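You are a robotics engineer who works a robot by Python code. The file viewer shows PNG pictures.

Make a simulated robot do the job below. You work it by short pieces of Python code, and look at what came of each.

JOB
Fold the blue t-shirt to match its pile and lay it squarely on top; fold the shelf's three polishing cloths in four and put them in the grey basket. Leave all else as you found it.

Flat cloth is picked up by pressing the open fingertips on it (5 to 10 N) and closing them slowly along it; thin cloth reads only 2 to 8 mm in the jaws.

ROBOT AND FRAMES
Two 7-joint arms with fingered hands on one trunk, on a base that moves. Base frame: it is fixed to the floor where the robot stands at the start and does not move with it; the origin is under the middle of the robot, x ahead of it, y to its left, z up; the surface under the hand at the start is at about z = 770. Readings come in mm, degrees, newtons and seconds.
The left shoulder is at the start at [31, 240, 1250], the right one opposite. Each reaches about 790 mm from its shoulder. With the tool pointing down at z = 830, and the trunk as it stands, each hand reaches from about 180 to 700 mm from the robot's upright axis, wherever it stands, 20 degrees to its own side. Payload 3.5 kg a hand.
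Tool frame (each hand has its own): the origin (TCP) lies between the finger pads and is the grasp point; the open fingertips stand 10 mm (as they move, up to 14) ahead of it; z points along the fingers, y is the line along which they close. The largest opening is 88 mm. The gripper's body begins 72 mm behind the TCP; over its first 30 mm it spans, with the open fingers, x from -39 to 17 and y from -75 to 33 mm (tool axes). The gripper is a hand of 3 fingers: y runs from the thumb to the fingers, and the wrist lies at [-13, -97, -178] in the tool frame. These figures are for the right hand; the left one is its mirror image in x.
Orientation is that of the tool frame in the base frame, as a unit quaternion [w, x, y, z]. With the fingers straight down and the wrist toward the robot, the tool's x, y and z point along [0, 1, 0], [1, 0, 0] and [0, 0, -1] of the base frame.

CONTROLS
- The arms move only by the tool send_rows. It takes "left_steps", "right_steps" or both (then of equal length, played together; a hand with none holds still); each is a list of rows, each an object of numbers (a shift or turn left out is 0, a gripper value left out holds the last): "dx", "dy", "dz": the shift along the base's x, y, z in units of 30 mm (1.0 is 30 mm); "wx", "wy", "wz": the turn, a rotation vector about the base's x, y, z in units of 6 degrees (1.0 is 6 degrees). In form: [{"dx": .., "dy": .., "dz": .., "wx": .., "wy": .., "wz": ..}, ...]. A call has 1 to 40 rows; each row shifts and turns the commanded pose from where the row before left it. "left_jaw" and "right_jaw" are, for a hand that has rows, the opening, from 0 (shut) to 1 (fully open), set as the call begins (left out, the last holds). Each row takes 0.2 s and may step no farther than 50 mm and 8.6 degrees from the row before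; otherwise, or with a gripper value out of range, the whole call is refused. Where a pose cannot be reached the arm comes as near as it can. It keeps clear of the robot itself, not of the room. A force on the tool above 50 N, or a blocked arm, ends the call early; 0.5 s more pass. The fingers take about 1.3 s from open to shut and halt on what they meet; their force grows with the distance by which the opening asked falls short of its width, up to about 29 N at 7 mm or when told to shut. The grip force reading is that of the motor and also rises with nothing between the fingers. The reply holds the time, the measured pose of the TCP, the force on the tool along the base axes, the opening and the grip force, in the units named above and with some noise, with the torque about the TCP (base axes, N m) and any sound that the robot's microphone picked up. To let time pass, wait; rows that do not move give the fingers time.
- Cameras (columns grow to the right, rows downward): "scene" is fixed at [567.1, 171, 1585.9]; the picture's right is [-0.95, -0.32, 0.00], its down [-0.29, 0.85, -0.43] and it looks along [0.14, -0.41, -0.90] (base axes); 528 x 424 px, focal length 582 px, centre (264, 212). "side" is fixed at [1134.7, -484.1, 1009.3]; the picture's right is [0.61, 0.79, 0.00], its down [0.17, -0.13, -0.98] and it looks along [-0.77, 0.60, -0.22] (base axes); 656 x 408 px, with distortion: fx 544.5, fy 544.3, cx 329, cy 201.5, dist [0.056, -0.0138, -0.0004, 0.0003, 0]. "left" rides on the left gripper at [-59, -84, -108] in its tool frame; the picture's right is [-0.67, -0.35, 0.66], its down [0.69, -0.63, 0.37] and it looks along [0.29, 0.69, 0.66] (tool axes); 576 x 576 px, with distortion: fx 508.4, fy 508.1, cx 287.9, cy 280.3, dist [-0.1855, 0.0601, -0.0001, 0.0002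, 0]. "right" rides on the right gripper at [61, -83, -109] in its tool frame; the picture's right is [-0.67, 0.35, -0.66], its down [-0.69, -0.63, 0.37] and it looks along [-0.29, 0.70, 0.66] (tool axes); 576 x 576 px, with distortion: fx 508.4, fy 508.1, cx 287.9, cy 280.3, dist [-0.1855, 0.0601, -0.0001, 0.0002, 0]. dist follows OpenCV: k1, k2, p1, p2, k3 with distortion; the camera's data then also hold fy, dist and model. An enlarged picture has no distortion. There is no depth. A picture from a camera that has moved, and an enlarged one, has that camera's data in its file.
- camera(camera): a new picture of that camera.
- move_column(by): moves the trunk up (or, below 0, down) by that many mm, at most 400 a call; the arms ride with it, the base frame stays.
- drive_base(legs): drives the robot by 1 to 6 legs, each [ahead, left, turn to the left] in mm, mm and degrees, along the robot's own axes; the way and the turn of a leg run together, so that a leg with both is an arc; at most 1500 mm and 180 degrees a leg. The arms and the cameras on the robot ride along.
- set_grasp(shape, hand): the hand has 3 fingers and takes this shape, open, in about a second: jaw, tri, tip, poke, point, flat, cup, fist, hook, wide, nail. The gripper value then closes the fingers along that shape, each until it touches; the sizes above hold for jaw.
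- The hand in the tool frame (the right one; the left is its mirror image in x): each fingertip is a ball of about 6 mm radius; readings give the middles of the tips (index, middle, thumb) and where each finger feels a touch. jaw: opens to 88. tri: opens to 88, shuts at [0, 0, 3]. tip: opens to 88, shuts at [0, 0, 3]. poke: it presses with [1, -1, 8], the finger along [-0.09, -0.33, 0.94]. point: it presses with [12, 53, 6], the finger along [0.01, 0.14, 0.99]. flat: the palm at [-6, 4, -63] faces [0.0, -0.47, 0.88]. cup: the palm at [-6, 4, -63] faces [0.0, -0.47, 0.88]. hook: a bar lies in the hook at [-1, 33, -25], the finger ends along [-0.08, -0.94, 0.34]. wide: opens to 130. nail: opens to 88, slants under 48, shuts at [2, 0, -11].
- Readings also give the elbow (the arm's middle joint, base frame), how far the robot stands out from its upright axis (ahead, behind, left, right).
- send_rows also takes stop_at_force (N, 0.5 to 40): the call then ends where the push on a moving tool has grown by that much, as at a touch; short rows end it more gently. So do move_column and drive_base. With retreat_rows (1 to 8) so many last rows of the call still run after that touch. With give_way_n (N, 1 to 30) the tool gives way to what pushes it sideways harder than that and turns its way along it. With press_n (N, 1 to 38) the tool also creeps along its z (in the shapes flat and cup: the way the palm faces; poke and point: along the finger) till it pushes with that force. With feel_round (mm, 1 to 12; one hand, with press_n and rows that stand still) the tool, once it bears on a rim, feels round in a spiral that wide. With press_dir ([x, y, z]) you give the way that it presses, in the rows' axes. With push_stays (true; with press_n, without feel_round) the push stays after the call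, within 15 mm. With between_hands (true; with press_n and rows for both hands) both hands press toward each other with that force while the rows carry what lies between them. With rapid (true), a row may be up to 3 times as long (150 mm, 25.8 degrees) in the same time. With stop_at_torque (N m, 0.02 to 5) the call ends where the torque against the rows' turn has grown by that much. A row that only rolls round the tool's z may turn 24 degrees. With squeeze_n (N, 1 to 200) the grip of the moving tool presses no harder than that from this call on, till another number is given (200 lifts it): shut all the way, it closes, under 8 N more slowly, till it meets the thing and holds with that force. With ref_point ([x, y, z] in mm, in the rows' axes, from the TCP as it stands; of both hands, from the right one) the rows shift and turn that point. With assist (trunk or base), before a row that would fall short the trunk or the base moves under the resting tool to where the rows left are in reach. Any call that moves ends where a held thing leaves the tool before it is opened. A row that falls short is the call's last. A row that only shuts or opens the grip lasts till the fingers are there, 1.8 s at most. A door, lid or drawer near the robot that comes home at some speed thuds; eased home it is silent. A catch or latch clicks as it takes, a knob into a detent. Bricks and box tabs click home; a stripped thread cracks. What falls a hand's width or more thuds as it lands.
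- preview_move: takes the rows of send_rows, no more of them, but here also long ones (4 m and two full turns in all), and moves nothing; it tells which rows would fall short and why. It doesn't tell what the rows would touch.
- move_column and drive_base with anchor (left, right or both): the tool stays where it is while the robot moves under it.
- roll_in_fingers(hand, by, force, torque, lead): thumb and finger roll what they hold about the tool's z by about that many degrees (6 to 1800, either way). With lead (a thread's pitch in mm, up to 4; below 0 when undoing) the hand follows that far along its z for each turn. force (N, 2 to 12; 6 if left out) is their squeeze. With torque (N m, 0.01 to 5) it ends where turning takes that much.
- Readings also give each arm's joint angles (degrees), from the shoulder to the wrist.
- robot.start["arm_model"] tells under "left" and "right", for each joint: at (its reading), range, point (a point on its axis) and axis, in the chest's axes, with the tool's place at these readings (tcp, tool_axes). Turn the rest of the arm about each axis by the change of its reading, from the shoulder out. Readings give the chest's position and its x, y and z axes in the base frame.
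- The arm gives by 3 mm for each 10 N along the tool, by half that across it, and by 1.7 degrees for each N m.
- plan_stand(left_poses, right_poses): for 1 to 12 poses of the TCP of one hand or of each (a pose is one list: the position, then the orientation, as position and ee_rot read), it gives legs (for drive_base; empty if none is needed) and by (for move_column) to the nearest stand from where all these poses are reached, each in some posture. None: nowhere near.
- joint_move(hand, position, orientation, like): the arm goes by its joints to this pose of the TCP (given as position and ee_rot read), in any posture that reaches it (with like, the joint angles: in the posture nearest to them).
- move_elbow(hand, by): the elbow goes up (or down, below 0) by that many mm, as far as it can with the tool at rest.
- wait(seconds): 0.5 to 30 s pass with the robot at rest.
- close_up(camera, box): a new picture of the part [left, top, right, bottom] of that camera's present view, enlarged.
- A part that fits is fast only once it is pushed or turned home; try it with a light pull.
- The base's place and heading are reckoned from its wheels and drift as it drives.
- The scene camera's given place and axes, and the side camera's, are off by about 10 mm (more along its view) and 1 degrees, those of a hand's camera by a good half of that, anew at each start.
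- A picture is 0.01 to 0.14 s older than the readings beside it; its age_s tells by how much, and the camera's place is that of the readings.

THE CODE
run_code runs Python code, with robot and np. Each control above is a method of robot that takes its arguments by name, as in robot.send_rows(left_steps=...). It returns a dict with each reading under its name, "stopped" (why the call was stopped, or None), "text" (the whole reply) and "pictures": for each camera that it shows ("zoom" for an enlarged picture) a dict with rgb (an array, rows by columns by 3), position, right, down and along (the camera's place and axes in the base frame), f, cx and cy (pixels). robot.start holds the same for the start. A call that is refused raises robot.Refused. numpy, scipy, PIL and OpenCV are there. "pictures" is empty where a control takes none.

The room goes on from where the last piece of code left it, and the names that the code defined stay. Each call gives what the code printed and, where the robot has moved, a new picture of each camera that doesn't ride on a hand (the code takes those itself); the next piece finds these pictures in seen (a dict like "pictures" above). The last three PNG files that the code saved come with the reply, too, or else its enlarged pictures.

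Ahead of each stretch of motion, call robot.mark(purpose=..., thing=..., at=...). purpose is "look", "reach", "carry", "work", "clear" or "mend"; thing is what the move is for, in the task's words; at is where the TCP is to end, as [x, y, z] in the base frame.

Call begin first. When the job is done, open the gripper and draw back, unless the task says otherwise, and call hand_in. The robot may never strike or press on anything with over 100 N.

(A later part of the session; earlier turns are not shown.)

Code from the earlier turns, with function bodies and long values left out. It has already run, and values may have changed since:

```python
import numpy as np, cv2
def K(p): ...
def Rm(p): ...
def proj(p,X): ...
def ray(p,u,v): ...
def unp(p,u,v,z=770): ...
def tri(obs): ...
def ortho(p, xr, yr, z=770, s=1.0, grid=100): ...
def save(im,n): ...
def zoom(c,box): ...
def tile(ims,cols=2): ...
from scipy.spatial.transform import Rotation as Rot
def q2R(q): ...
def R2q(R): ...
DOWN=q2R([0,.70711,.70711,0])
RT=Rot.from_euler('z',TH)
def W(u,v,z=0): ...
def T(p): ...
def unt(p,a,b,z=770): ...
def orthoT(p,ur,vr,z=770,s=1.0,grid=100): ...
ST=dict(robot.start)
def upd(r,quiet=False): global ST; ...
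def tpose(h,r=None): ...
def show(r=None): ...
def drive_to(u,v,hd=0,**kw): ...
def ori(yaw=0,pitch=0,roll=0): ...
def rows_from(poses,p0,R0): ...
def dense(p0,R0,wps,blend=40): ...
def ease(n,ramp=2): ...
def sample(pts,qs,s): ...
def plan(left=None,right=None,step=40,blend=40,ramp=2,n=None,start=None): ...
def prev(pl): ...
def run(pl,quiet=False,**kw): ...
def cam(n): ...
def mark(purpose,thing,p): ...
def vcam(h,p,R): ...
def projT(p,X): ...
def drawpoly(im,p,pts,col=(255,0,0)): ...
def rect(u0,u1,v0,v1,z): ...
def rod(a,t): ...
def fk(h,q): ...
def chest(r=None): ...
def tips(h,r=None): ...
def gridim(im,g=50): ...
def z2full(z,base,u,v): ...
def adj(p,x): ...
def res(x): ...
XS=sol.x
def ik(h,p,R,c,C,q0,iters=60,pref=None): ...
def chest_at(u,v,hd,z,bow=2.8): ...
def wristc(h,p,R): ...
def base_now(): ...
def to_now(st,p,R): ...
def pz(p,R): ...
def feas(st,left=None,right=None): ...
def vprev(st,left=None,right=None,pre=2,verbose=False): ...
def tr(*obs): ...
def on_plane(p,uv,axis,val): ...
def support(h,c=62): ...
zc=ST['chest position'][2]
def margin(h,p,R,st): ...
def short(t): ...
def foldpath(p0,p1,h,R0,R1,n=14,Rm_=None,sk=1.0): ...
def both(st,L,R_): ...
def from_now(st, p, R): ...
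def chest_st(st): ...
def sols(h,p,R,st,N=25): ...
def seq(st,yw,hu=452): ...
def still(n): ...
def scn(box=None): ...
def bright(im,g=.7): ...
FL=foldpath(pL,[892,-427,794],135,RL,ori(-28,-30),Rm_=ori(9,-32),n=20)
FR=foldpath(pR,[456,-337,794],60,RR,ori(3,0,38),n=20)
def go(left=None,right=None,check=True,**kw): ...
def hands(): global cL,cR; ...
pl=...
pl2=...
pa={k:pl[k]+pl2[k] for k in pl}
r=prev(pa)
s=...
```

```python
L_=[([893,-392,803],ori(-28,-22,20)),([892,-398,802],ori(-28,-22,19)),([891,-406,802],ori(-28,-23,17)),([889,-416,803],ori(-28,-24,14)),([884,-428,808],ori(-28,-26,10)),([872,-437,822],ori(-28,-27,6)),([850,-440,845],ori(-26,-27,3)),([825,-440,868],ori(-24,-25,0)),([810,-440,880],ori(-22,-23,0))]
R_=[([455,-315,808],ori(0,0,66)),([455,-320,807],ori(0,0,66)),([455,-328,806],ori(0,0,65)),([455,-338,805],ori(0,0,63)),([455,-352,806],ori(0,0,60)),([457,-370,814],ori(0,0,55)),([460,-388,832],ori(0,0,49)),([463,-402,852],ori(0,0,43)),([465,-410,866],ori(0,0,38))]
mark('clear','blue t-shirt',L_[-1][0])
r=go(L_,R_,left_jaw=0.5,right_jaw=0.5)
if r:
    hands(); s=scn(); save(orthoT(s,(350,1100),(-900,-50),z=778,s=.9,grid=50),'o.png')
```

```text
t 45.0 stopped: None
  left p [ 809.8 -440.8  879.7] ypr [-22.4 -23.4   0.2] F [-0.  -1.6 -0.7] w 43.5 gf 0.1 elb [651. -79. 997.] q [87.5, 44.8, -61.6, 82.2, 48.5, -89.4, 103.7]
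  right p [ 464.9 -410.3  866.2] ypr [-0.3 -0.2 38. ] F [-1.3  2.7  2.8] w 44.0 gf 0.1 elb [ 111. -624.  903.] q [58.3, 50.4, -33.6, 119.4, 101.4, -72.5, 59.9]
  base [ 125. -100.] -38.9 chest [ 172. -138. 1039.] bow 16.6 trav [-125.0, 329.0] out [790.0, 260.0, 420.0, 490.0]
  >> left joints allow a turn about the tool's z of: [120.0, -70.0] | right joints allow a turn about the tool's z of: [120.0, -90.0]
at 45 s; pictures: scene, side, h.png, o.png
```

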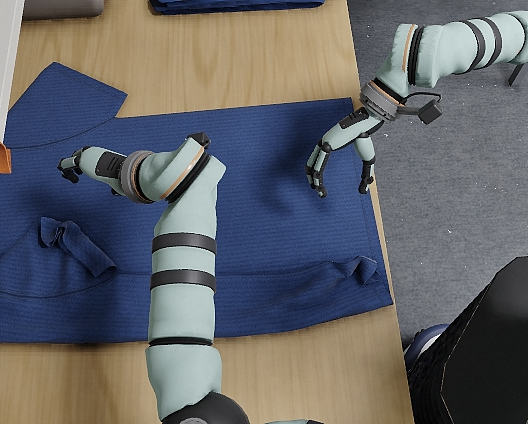

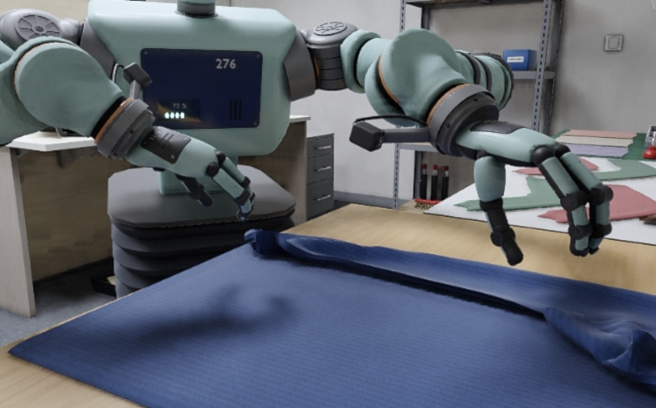

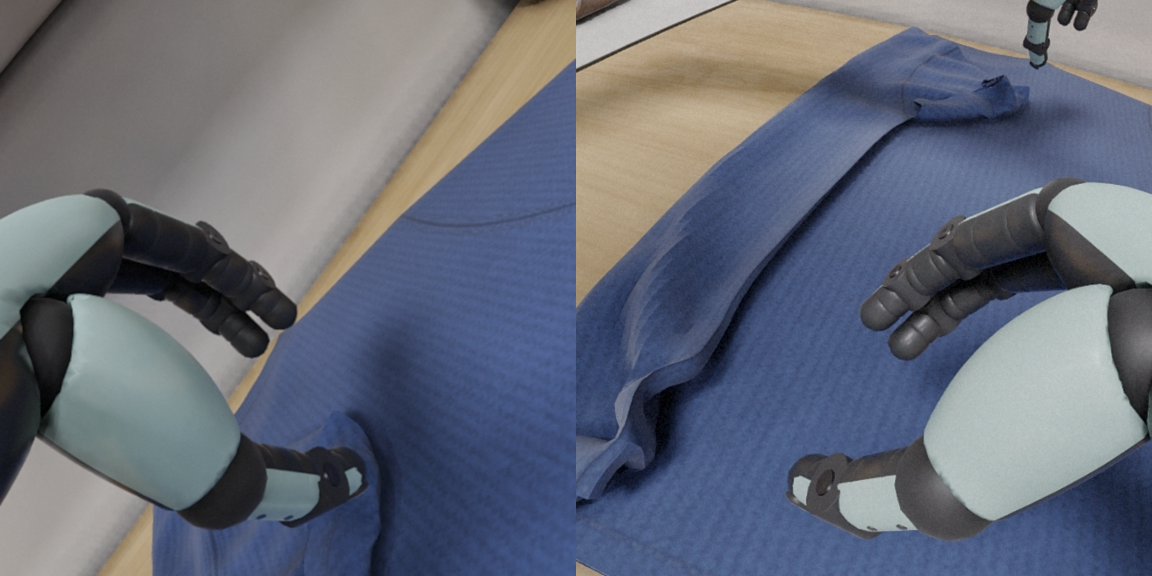

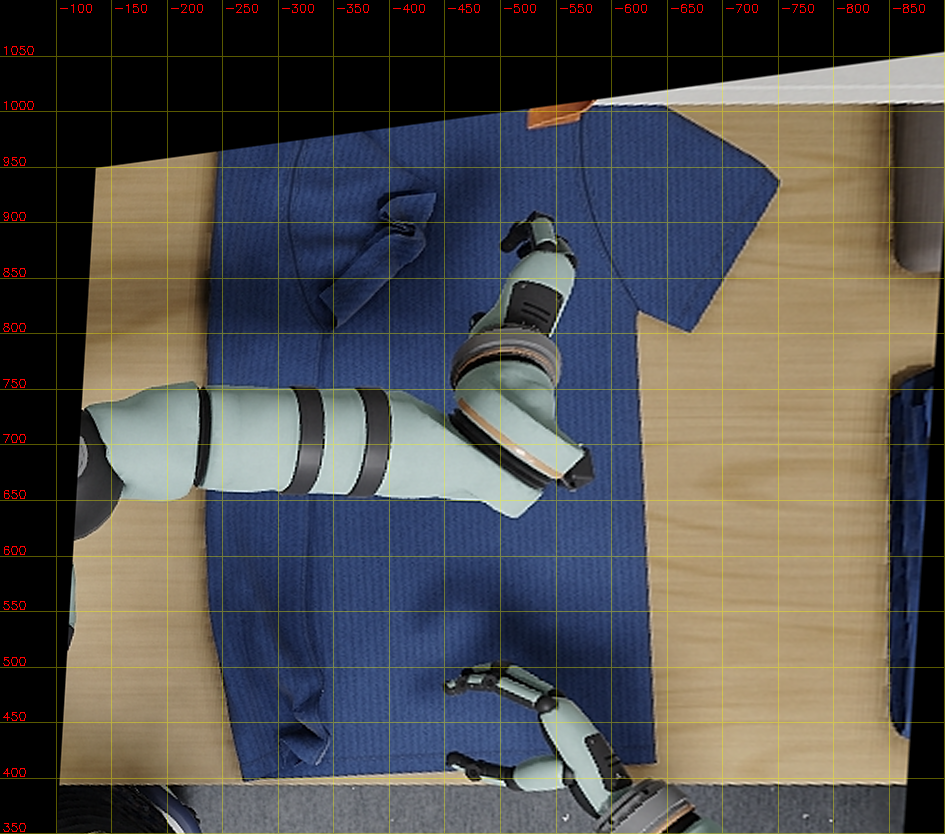

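```python
a=scn([20,200,130,290]); b=scn([310,235,410,325]); c=zoom('side',[225,205,335,275]); d=zoom('side',[520,290,656,400])
save(tile([bright(x['rgb']) for x in (a,b,c,d)]),'z.png')
e=zoom('right',[0,330,190,520]); f=zoom('right',[300,10,470,180])
save(tile([bright(x['rgb']) for x in (e,f)]),'z2.png')
```

```text
at 45 s; pictures: z.png, z2.png
```

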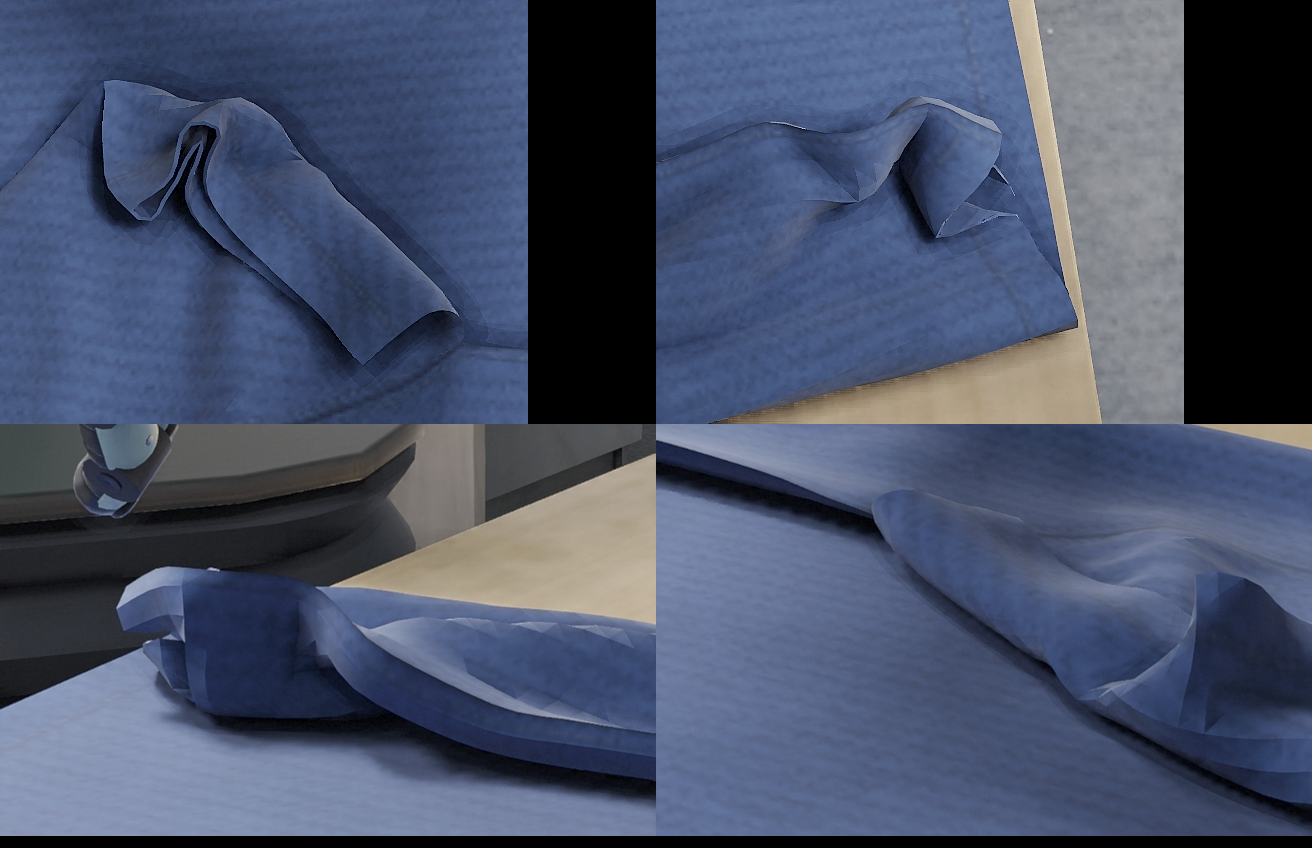

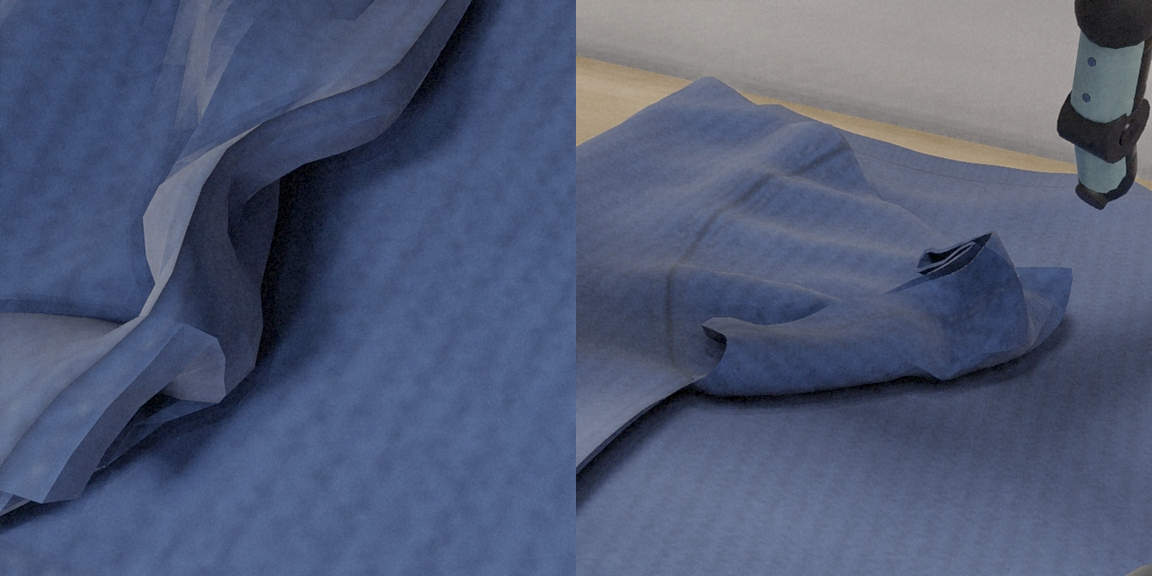

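```python
Ls=[([880,-375,835],ori(-36,-8,-5)),([897,-352,812],ori(-38,0,-8)),([896,-354,792],ori(-38,0,-8))]
Rs=[([445,-310,835],ori(0,0,25)),([438,-284,812],ori(0,0,15)),([438,-287,792],ori(0,0,15))]
p1=plan(left=Ls,right=Rs,step=30,blend=12)
Le=[([845,-420,791],ori(-38,0,-8)),([825,-445,800],ori(-38,-4,-6)),([790,-455,850],ori(-32,-15,0))]
Re=[([436,-362,790],ori(0,0,20)),([436,-390,798],ori(0,0,22)),([455,-410,850],ori(0,0,25))]
p2=plan(left=Le,right=Re,step=15,blend=12,start={'left':(np.array(Ls[-1][0],float),Ls[-1][1]),'right':(np.array(Rs[-1][0],float),Rs[-1][1])})
pa={k:p1[k]+p2[k] for k in p1}
r=prev(pa)
if 'every row' in r['text']:
    mark('work','blue t-shirt (smooth cuff and hem corner)',Le[0][0])
    run(pa,left_jaw=0.55,right_jaw=0.25); hands()
    s=scn(); save(orthoT(s,(350,1100),(-900,-50),z=778,s=.9,grid=50),'o.png')
```

```text
25 rows: every row is in reach
left fingertips at the last pose, as now bent (base frame): [[929.0, -132.0, 855.0], [932.0, -118.0, 854.0], [876.0, -118.0, 841.0]]
right fingertips at the last pose, as now bent (base frame): [[600.0, -192.0, 849.0], [605.0, -204.0, 842.0], [549.0, -218.0, 847.0]]
t 50.4 stopped: None
  left p [ 790.  -454.7  850.7] ypr [-31.8 -14.9  -0.3] F [ 1.3 -2.4 -0.6] w 47.0 gf 0.0 elb [ 651.  -80. 1006.] q [89.6, 45.4, -66.1, 79.3, 57.1, -77.5, 92.2]
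  right p [ 455.1 -410.5  849.5] ypr [ 0.4 -0.1 24.8] F [-0.8  2.9  0.4] w 21.8 gf 0.0 elb [ 116. -638.  940.] q [65.5, 55.4, -43.7, 125.2, 91.5, -73.0, 66.0]
  base [ 125. -100.] -38.9 chest [ 172. -138. 1039.] bow 16.6 trav [-125.0, 329.0] out [790.0, 260.0, 410.0, 500.0]
  >> left joints allow a turn about the tool's z of: [90.0, -70.0] | right joints allow a turn about the tool's z of: [130.0, -100.0]
at 50 s; pictures: scene, side, h.png, o.png
```

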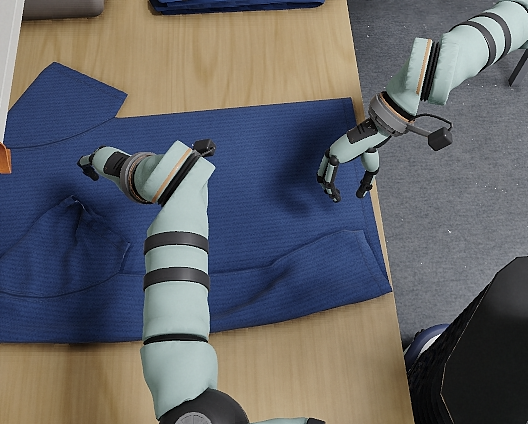

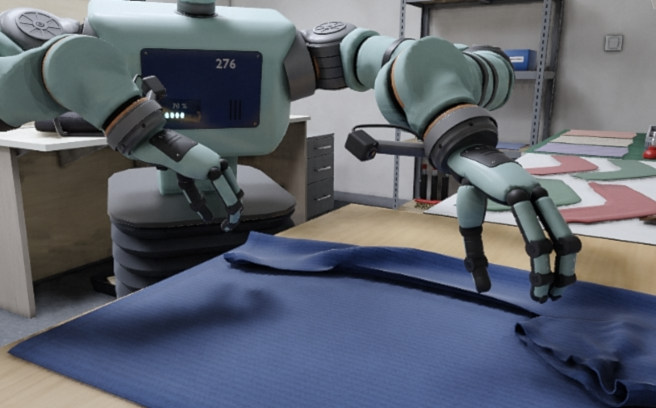

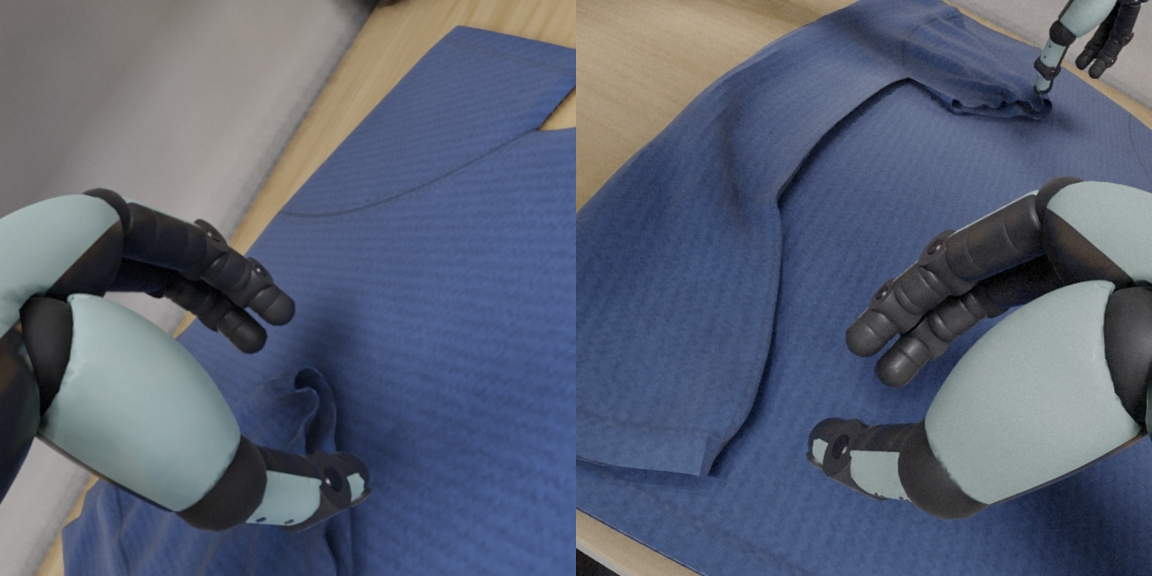

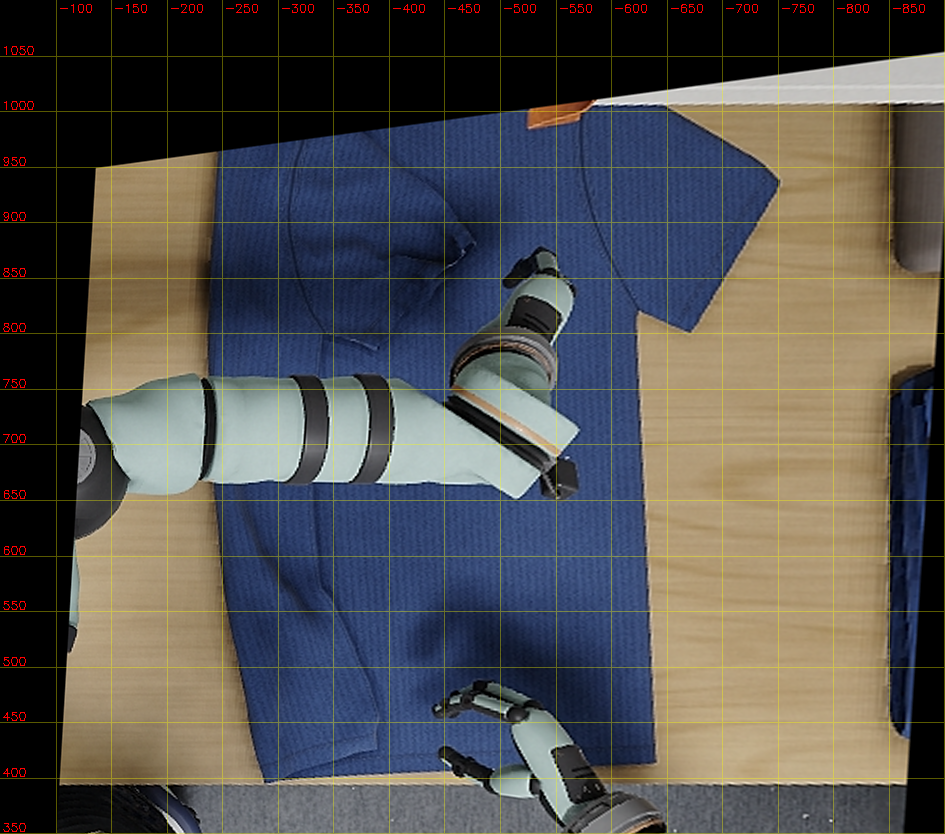

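```python
print('far end of left fold',unt(f,132,77,782).round(0),unt(f,0,143,782).round(0),unt(cL,64,525,782).round(0),unt(cL,92,490,782).round(0))
print('R sleeve',unt(cL,457,26,774).round(0),'pit',unt(cL,539,130,774).round(0),'shoulder',unt(cL,281,210,774).round(0))
stB=(126,-668,39,zc)
Rp=[([760,-700,880],ori(-25)),([825,-708,818],ori(-28)),([912,-722,800],ori(-30)),([912,-722,781],ori(-30))]+foldpath([912,-722,781],[905,-380,800],130,ori(-30),ori(28,-22,-20),Rm_=ori(-9,-32))
for yw in (-5,-10,-16):
    Lp=[([480,-590,850],ori(-26)),([455,-625,812],ori(yw-2)),([447,-628,800],ori(yw)),([447,-628,781],ori(yw))]+foldpath([447,-628,781],[455,-480,808],50,ori(yw),ori(0,0,-66))
    print(yw,vprev(stB,left=Lp,right=Rp),margin('right',*Rp[-1],stB))
```

```text
far end of left fold [1100. -261.  782.] [ 984. -240.  782.] [1080. -263.  782.] [1064. -305.  782.]
R sleeve [ 931. -747.  774.] pit [ 815. -617.  774.] shoulder [1037. -578.  774.]
-5 every row is in reach 29.97963376569851
-10 every row is in reach 29.97963376569851
-16 every row is in reach 29.97963376569851
at 50 s; pictures: scene, side
```

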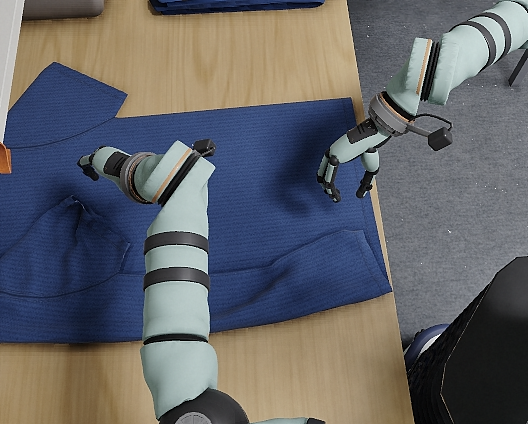

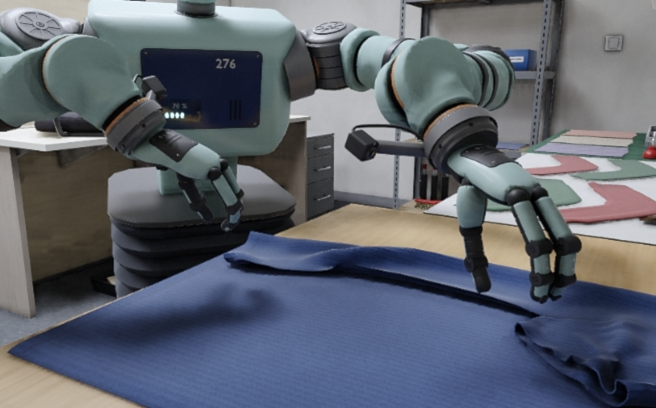

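```python
pl=plan(left=[to_now(stB,[480,-592,855],ori(-22))],right=[to_now(stB,[760,-700,880],ori(-25))])
r=prev(pl)
if 'every row' in r['text']:
    mark('reach','blue t-shirt (right sleeve and hem)',[760,-700,880])
    run(pl,left_jaw=0.42,right_jaw=0.45)
    yw=-8
    Lp=[([455,-625,812],ori(yw-2)),([447,-628,800],ori(yw)),([447,-628,781],ori(yw))]+foldpath([447,-628,781],[455,-480,808],50,ori(yw),ori(0,0,-66))
    print(vprev(stB,left=Lp,right=Rp[1:]))
    r=drive_to(126,-668,39)
    hands(); s=scn()
    save(np.hstack([orthoT(cL,(350,750),(-800,-400),z=774,s=.6,grid=50),orthoT(cR,(750,1150),(-850,-450),z=774,s=.6,grid=50)]),'o.png')
```

```text
17 rows: every row is in reach
left fingertips at the last pose, as now bent (base frame): [[417.0, -325.0, 852.0], [431.0, -322.0, 852.0], [409.0, -264.0, 853.0]]
right fingertips at the last pose, as now bent (base frame): [[492.0, -603.0, 877.0], [477.0, -606.0, 877.0], [481.0, -571.0, 878.0]]
t 54.8 stopped: None
  left p [ 272.8 -429.7  854.7] ypr [-99.6  -0.1  -0. ] F [-0.5 -0.2 -0.5] w 35.1 gf 0.0 elb [ 564. -219. 1021.] q [102.4, 16.6, -72.6, 119.6, 79.8, -91.4, 93.2]
  right p [ 227.2 -726.8  879.2] ypr [-103.    -0.     0.3] F [0.  0.1 1.8] w 38.8 gf 0.0 elb [ -51. -628. 1094.] q [64.0, 100.3, -46.7, 125.8, 102.9, -116.6, 149.4]
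  base [ 125. -100.] -38.9 chest [ 170. -139. 1038.] bow 16.6 trav [-125.0, 329.0] out [500.0, 260.0, 300.0, 600.0]
  >> left joints allow a turn about the tool's z of: [130.0, -50.0] | right joints allow a turn about the tool's z of: [10.0, -70.0]
every row is in reach
t 58.6 stopped: None
  left p [ 479.7 -596.1  854.9] ypr [-19.4  -0.2  -0.1] F [-0.4 -1.6 -3.1] w 35.1 gf 0.0 elb [ 321. -275. 1021.] q [102.4, 16.7, -72.6, 119.7, 79.8, -91.4, 93.1]
  right p [ 764.4 -692.   880.1] ypr [-22.7   0.    0.2] F [ 0.7 -0.1  1.8] w 38.8 gf 0.0 elb [ 621. -951. 1095.] q [64.1, 100.4, -46.7, 125.9, 103.0, -116.7, 149.4]
  base [ 131. -686.] 41.3 chest [ 175. -648. 1038.] bow 16.6 trav [-125.0, 330.0] out [500.0, 260.0, 300.0, 600.0]
  >> cut short: leg 1
at 59 s; pictures: scene, side, h.png, o.png
```

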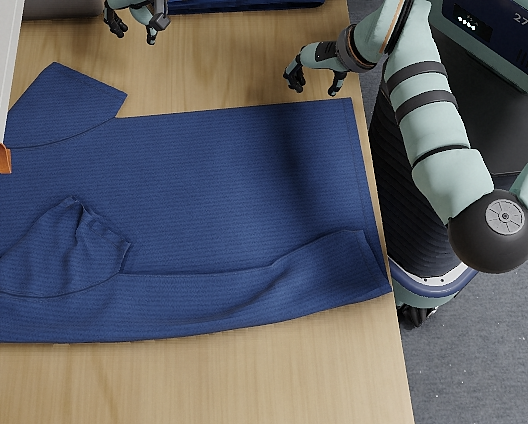

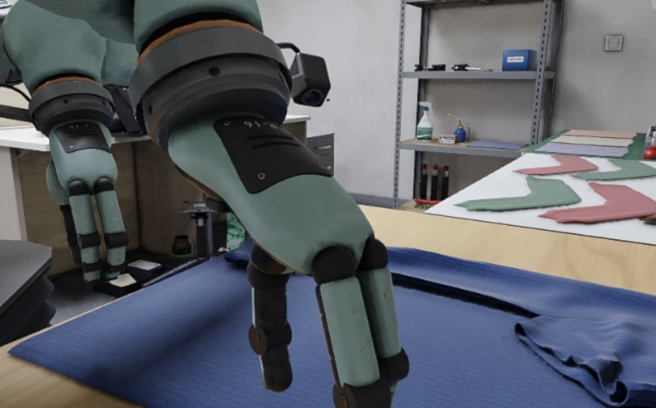

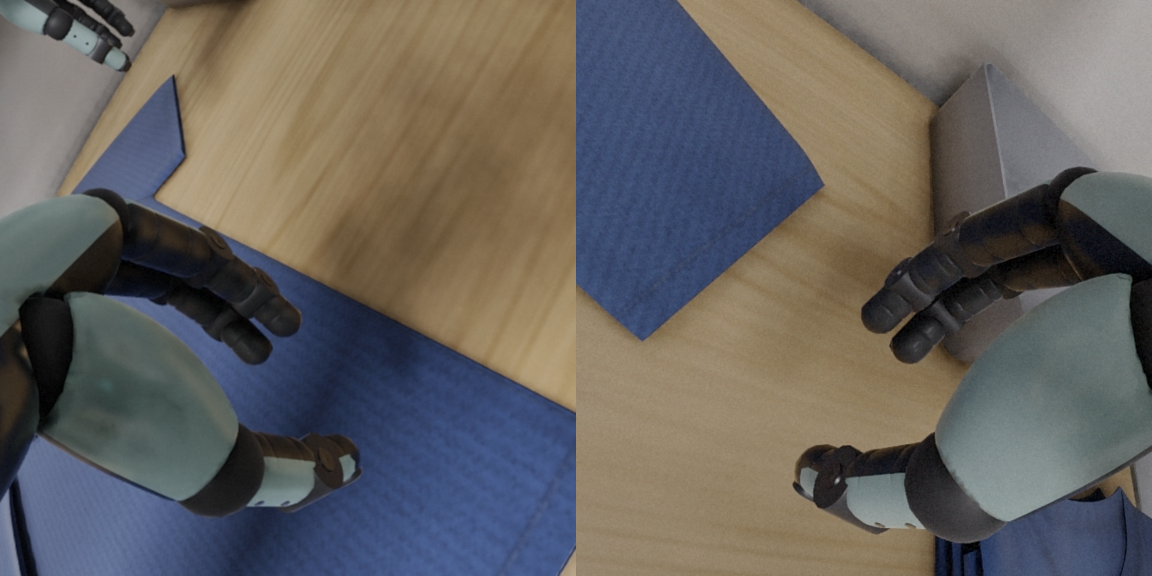

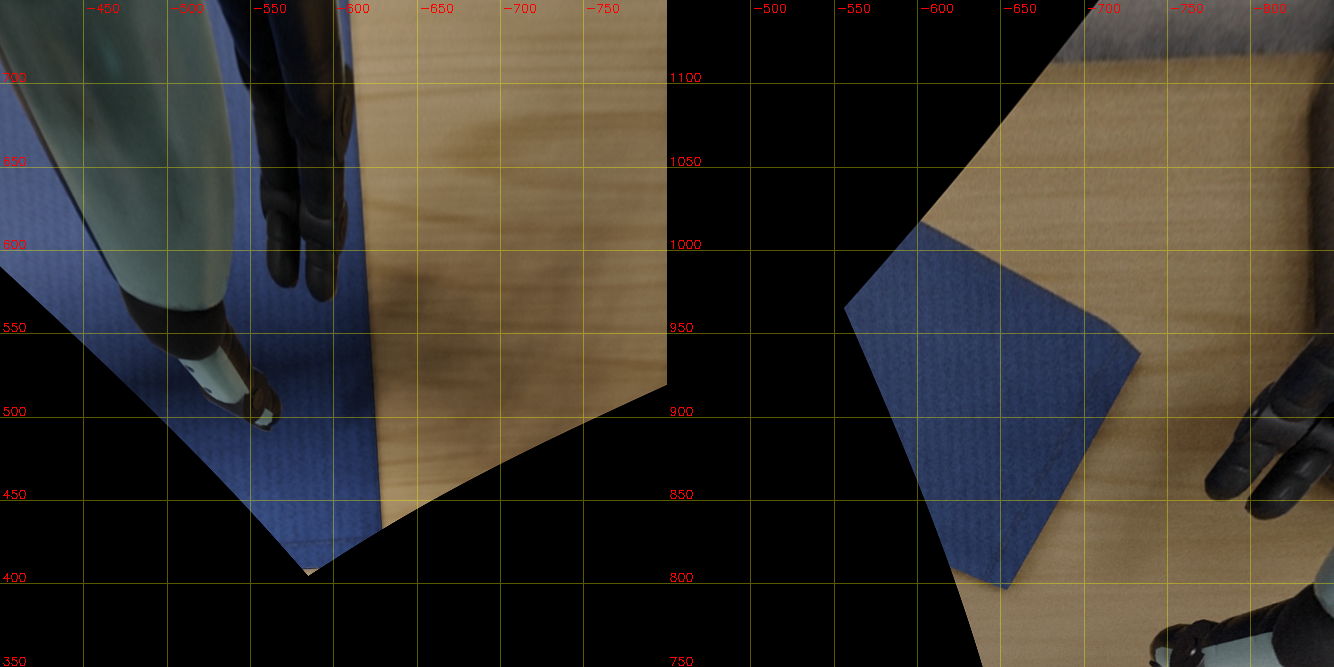

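```python
print(r['text']); print(r['stopped'])
a=zoom('side',[0,220,200,345]); b=zoom('scene',[330,60,528,330])
save(tile([bright(x['rgb']) for x in (a,b)]),'z.png')
```

```text
time: 58.6
left_position: [669.4, -370.6, 854.9]
left_ee_rot: [0.002, 0.69, 0.724, 0.001]
left_wrist_force: [0.2, -1.6, -3.1]
left_torque: [0.34, -0.21, 0.06]
left_grip_width: 35.1
left_finger_force: 0.0
left_shape: jaw
left_fingertips: [[-4.9, 25.2, 3.7], [8.7, 25.7, 2.9], [0.3, -25.3, 2.9]]
left_joint angles: [102.4, 16.7, -72.6, 119.7, 79.8, -91.4, 93.1]
left_elbow: [401.0, -133.0, 1021.0]
right_position: [969.2, -351.9, 880.1]
right_ee_rot: [-0.001, 0.71, 0.704, 0.001]
right_wrist_force: [0.7, 0.2, 1.8]
right_torque: [-0.14, 0.1, 0.12]
right_grip_width: 38.8
right_finger_force: 0.0
right_shape: jaw
right_fingertips: [[5.1, 26.0, 2.8], [-10.0, 25.8, 3.6], [-0.1, -26.3, 2.3]]
right_joint angles: [64.1, 100.4, -46.7, 125.9, 103.0, -116.7, 149.4]
right_elbow: [934.0, -646.1, 1095.0]
trunk travel left (down, up): [-125.0, 330.0]
robot x, y, heading: [380.3, -586.0, 63.5]
stands out: [500.0, 260.0, 300.0, 600.0]
chest position: [407.4, -534.1, 1038.2]
chest axes: [[0.426, 0.8585, -0.2854], [-0.8957, 0.4447, 0.0008], [0.1276, 0.2553, 0.9584]]
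cut short: leg 1
None
at 59 s; pictures: z.png
```

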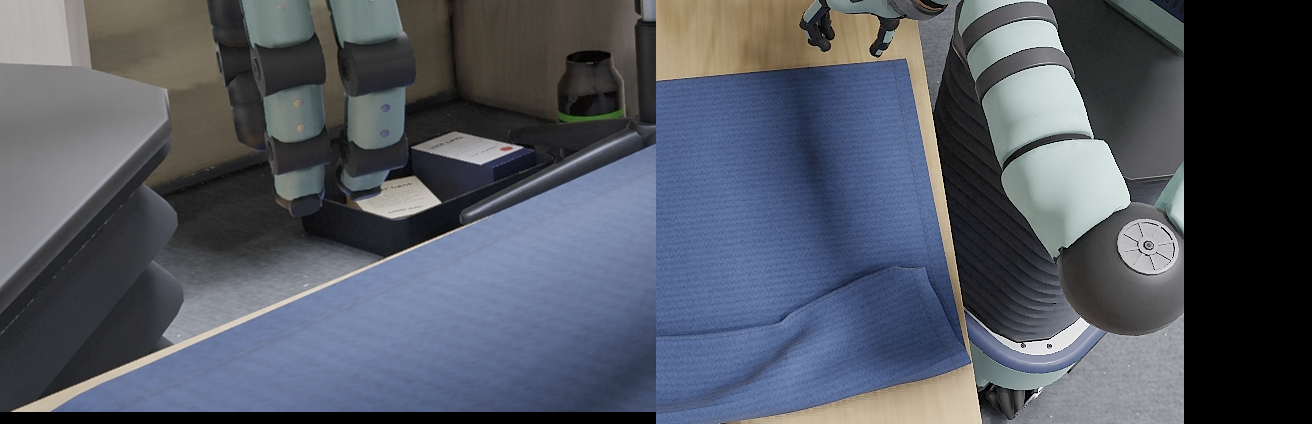

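```python
RAW=dict(ST); GR=Rot.identity(); GT=np.zeros(3)   # true = GR*odo+GT
def gp(p): return GR.apply(np.array(p,float))+GT
def corr():
    global ST
    ST=dict(RAW)
    for h in ('left','right'):
        for k in ('_position','_elbow'): ST[h+k]=gp(RAW[h+k])
        ST[h+'_ee_rot']=R2q(GR*q2R(RAW[h+'_ee_rot']))
    ST['chest position']=gp(RAW['chest position']); ST['chest axes']=GR.apply(np.array(RAW['chest axes']))
    b=RAW['robot x, y, heading']; p=gp([b[0],b[1],0]); ST['robot x, y, heading']=[p[0],p[1],b[2]+GR.as_rotvec(degrees=True)[2]]
def upd(r,quiet=False):
    RAW.update({k:v for k,v in r.items() if k!='pictures'}); corr()
    if not quiet: show()
    return r
_show=show
def show(r=None):
    r=ST
    print('t',r.get('time'),'stopped:',r.get('stopped'))
    for h in ('left','right'):
        p,R=tpose(h,r); e=(R*DOWN.inv()).as_euler('ZYX',degrees=True)
        print(' ',h,'p',p.round(1),'ypr',e.round(1),'F',T(r[h+'_wrist_force']).round(1),'w',r[h+'_grip_width'],'gf',r[h+'_finger_force'],'elb',T(r[h+'_elbow']).round(0),'q',np.round(r[h+'_joint angles']).astype(int).tolist())
    b=r['robot x, y, heading']; print('  base',T([b[0],b[1],0])[:2].round(0),round(b[2]-22.2,1),'chest',T(r['chest position']).round(0),'trav',r['trunk travel left (down, up)'])
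    known=('time','left_','right_','trunk travel','robot x','stands out','chest','left joints','right joints')
    ex=[l for l in r['text'].split('\n') if not l.startswith(known)]
    if ex: print('  >>',' | '.join(ex))
def fixpic(n,p):
    if n=='scene': return adj(p,XS)
    if n=='side': return p
    q=dict(p); q['raw']={k:np.array(p[k]) for k in ('position','right','down','along')}; return refix(q)
def refix(q):
    q['position']=gp(q['raw']['position'])
    for k in ('right','down','along'): q[k]=GR.apply(q['raw'][k])
    return q
def cam(n): return fixpic(n,robot.camera(camera=n)['pictures'][n])
def zoom(n,box): return fixpic(n,robot.close_up(camera=n,box=[int(b) for b in box])['pictures']['zoom'])
def scn(box=None): return cam('scene') if box is None else zoom('scene',box)
def rows_from(poses,p0,R0):
    rows=[];pp,RR=np.array(p0,float),R0; A=GR.inv()*RT
    for p,R in poses:
        d=A.apply(np.array(p,float)-pp)/30; w=A.apply((R*RR.inv()).as_rotvec(degrees=True))/6
        rows.append(dict(dx=float(d[0]),dy=float(d[1]),dz=float(d[2]),wx=float(w[0]),wy=float(w[1]),wz=float(w[2]))); pp,RR=np.array(p,float),R
    return rows
def toodo(p): return GR.inv().apply(RT.apply(np.array(p,float))-GT)
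def pz(p,R): return [float(x) for x in toodo(p)]+R2q(GR.inv()*RT*R)
def mark(purpose,thing,p): robot.mark(purpose=purpose,thing=thing,at=[float(x) for x in toodo(p)])
def drift(at,du,dv,dth=0):
    """things that read at 'at' truly lie at at+(du,dv); turn dth degrees about that point"""
    global GR,GT
    c=W(at[0],at[1]); R=Rot.from_euler('z',dth,degrees=True)
    GT=R.apply(GT-c)+c+W(du,dv); GR=R*GR; corr()
drift((450,-628),1,-12,-0.7)
hands(); s=scn()
o1=np.hstack([orthoT(cL,(350,750),(-800,-400),z=774,s=.8,grid=50),orthoT(cR,(750,1150),(-850,-450),z=774,s=.8,grid=50)])
o2=np.hstack([orthoT(s,(350,750),(-800,-400),z=774,s=.8,grid=50),orthoT(s,(750,1150),(-850,-450),z=774,s=.8,grid=50)])
save(np.vstack([o1,o2]),'o.png'); show()
print(unt(cR,248,184,774),unt(cR,67,340,774),unt(cL,575,412,774),unt(cL,155,200,774),unt(cL,173,74,774))
```

```text
t 58.6 stopped: None
  left p [ 481.1 -608.4  854.9] ypr [-20.1  -0.2  -0.1] F [-0.4 -1.6 -3.1] w 35.1 gf 0.0 elb [ 326. -285. 1021.] q [102, 17, -73, 120, 80, -91, 93]
  right p [ 764.6 -707.9  880.1] ypr [-23.4   0.    0.2] F [ 0.7 -0.1  1.8] w 38.8 gf 0.0 elb [ 618. -965. 1095.] q [64, 100, -47, 126, 103, -117, 149]
  base [ 131. -694.] 40.6 chest [ 176. -657. 1038.] trav [-125.0, 330.0]
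  >> cut short: leg 1
[ 938.38415997 -751.83157446  774.        ] [ 797.59012006 -670.30328748  774.        ] [ 433.87875939 -640.79877468  774.        ] [ 805.25669145 -621.9066623   774.        ] [ 938.47167455 -748.76234383  774.        ]
at 59 s; pictures: h.png, o.png
```

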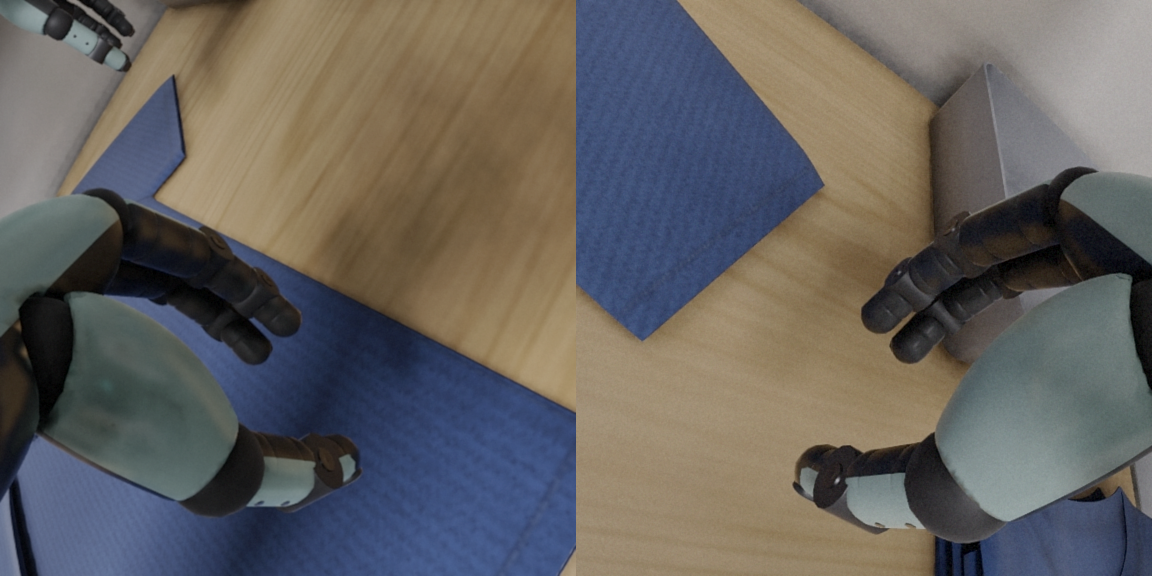

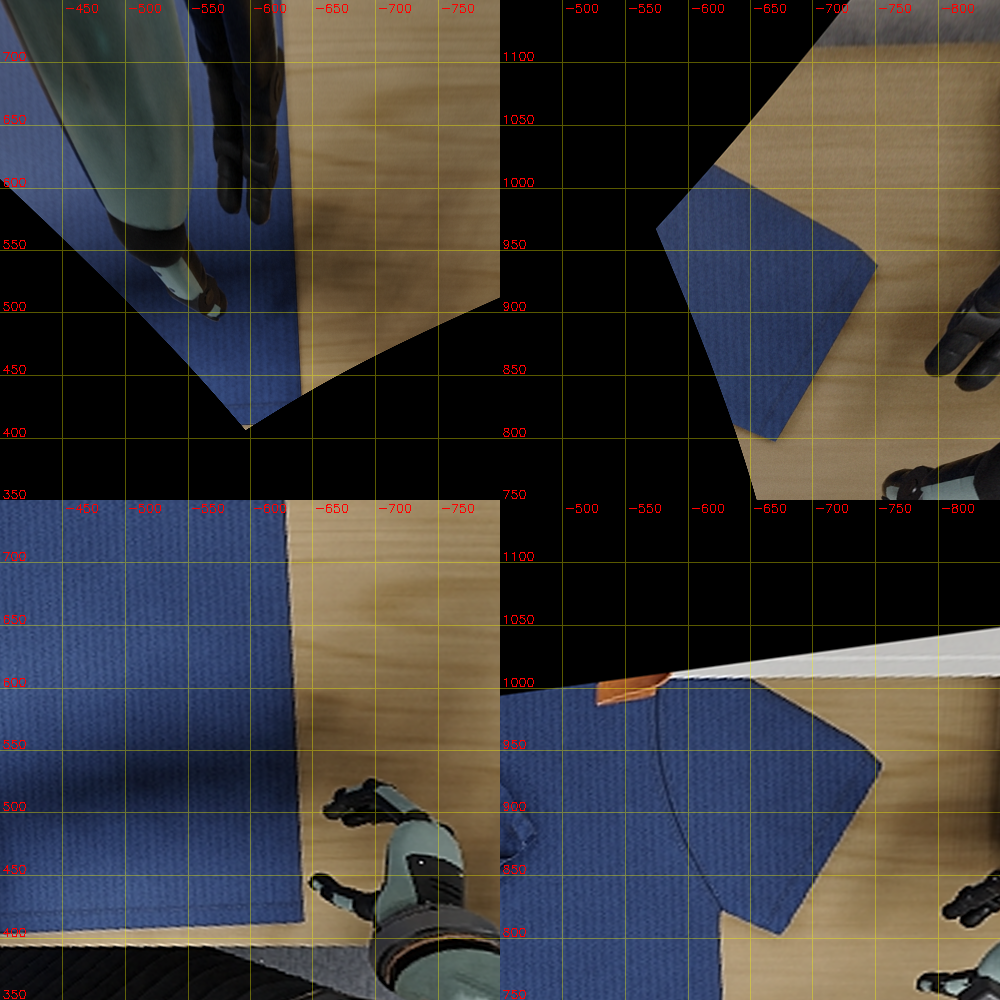

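```python
gR=np.array([913,-719,781.]); gL=np.array([446,-626,781.])
pl=plan(right=[([828,-712,818],ori(-28)),([908,-718,806],ori(-30)),([913,-719,787],ori(-30))],left=[([452,-623,812],ori(-8)),([446,-626,787],ori(-7))],step=28,blend=20)
r=prev(pl)
def lin(d,n,rest=0):
    d=(GR.inv()*RT).apply(np.array(d,float))/30/n
    return [dict(dx=float(d[0]),dy=float(d[1]),dz=float(d[2])) for _ in range(n)]+still(rest)
if 'every row' in r['text']:
    mark('reach','blue t-shirt (right sleeve and hem)',gR)
    run(pl,quiet=True)
    r=upd(robot.send_rows(left_steps=still(5),right_steps=still(5),press_n=6))
    print(tips('left').round(1),tips('right').round(1))
    hands()
```

```text
9 rows: every row is in reach
left fingertips at the last pose, as now bent (base frame): [[670.0, -399.0, 783.0], [666.0, -385.0, 784.0], [621.0, -408.0, 784.0]]
right fingertips at the last pose, as now bent (base frame): [[1137.0, -303.0, 784.0], [1136.0, -318.0, 784.0], [1086.0, -301.0, 785.0]]
t 62.4 stopped: None
  left p [ 447.  -626.6  781. ] ypr [-7.2  0.1  0.3] F [-1.  -1.3  5.3] w 38.6 gf 0.0 elb [ 340. -318.  989.] q [100, 9, -86, 122, 71, -102, 121]
  right p [ 913.5 -719.8  782.4] ypr [-29.9  -0.1  -0.1] F [ 0.7 -0.7  2.7] w 38.9 gf 0.1 elb [ 651. -912. 1009.] q [59, 81, -49, 86, 80, -99, 126]
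  base [ 131. -694.] 40.6 chest [ 176. -658. 1038.] trav [-125.0, 330.0]
[[ 470.4 -634.8  778. ]
 [ 471.8 -620.4  777.8]
 [ 421.4 -622.8  778.7]] [[ 938.5 -728.4  779.6]
 [ 929.4 -742.5  779.7]
 [ 890.6 -706.8  780.1]]
at 62 s; pictures: scene, side, h.png
```

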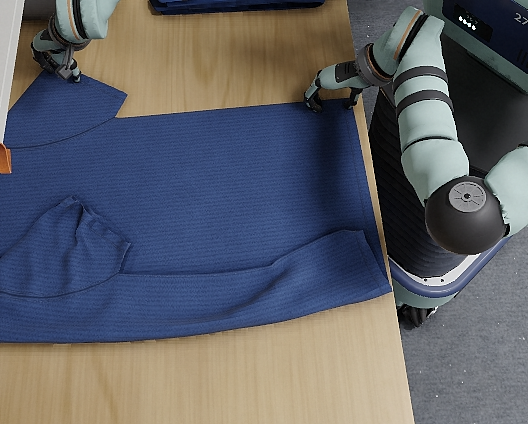

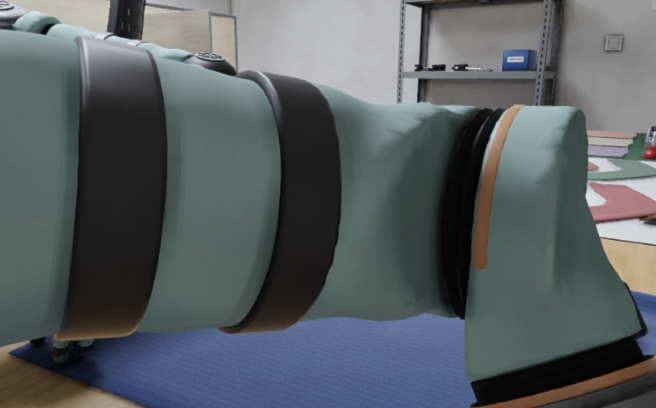

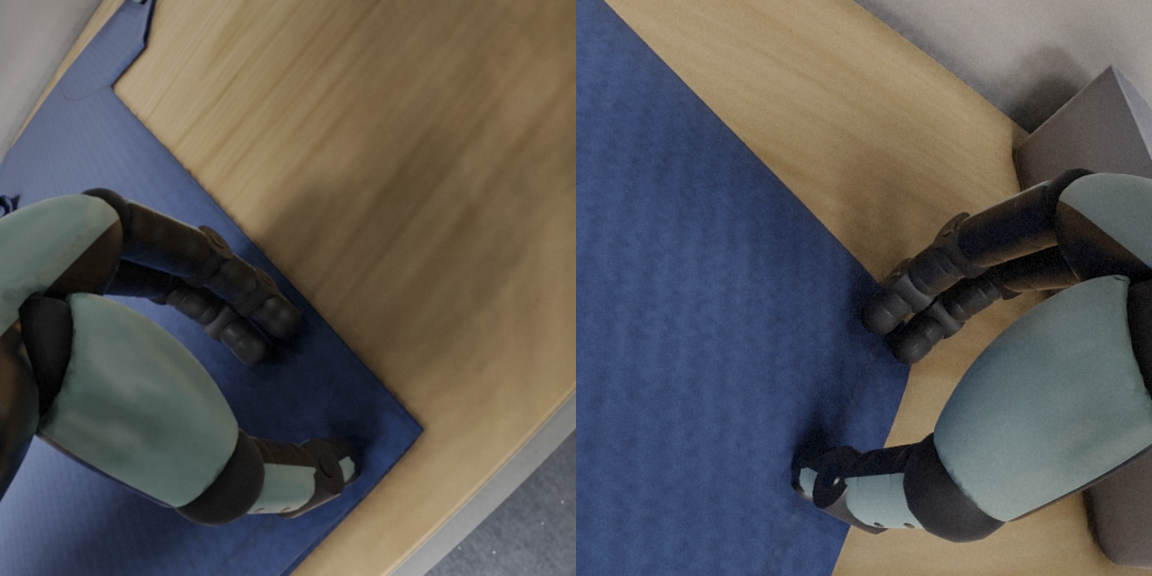

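```python
mark('work','blue t-shirt (pinch right side)',gR)
r=upd(robot.send_rows(left_steps=still(3),right_steps=still(3),press_n=7),True)
print(T(ST['right_wrist_force']),tips('right').round(1))
r=upd(robot.send_rows(left_steps=lin([20,1,0],4,2),right_steps=lin([-12,7,0],4,2),left_jaw=0,right_jaw=0,press_n=6,squeeze_n=7.5))
hands(); s=scn(); save(orthoT(s,(350,1100),(-900,-50),z=778,s=.9,grid=50),'o.png')
```

```text
[ 0.50071937 -0.09633333  5.4       ] [[ 938.6 -728.4  778.9]
 [ 931.4 -740.5  778.7]
 [ 890.6 -706.8  779.2]]
t 65.2 stopped: None
  left p [ 466.1 -626.1  779.6] ypr [-7.2  0.1  0.3] F [-1.5 -2.3  5.2] w 13.2 gf 7.5 elb [ 339. -319.  987.] q [99, 9, -85, 118, 70, -99, 117]
  right p [ 901.9 -713.6  781.9] ypr [-30.   -0.2   0. ] F [ 1.8 -0.3  8. ] w 5.9 gf 0.0 elb [ 651. -913. 1010.] q [59, 81, -49, 89, 80, -101, 129]
  base [ 131. -694.] 40.6 chest [ 175. -658. 1038.] trav [-125.0, 330.0]
at 66 s; pictures: scene, side, h.png, o.png
```

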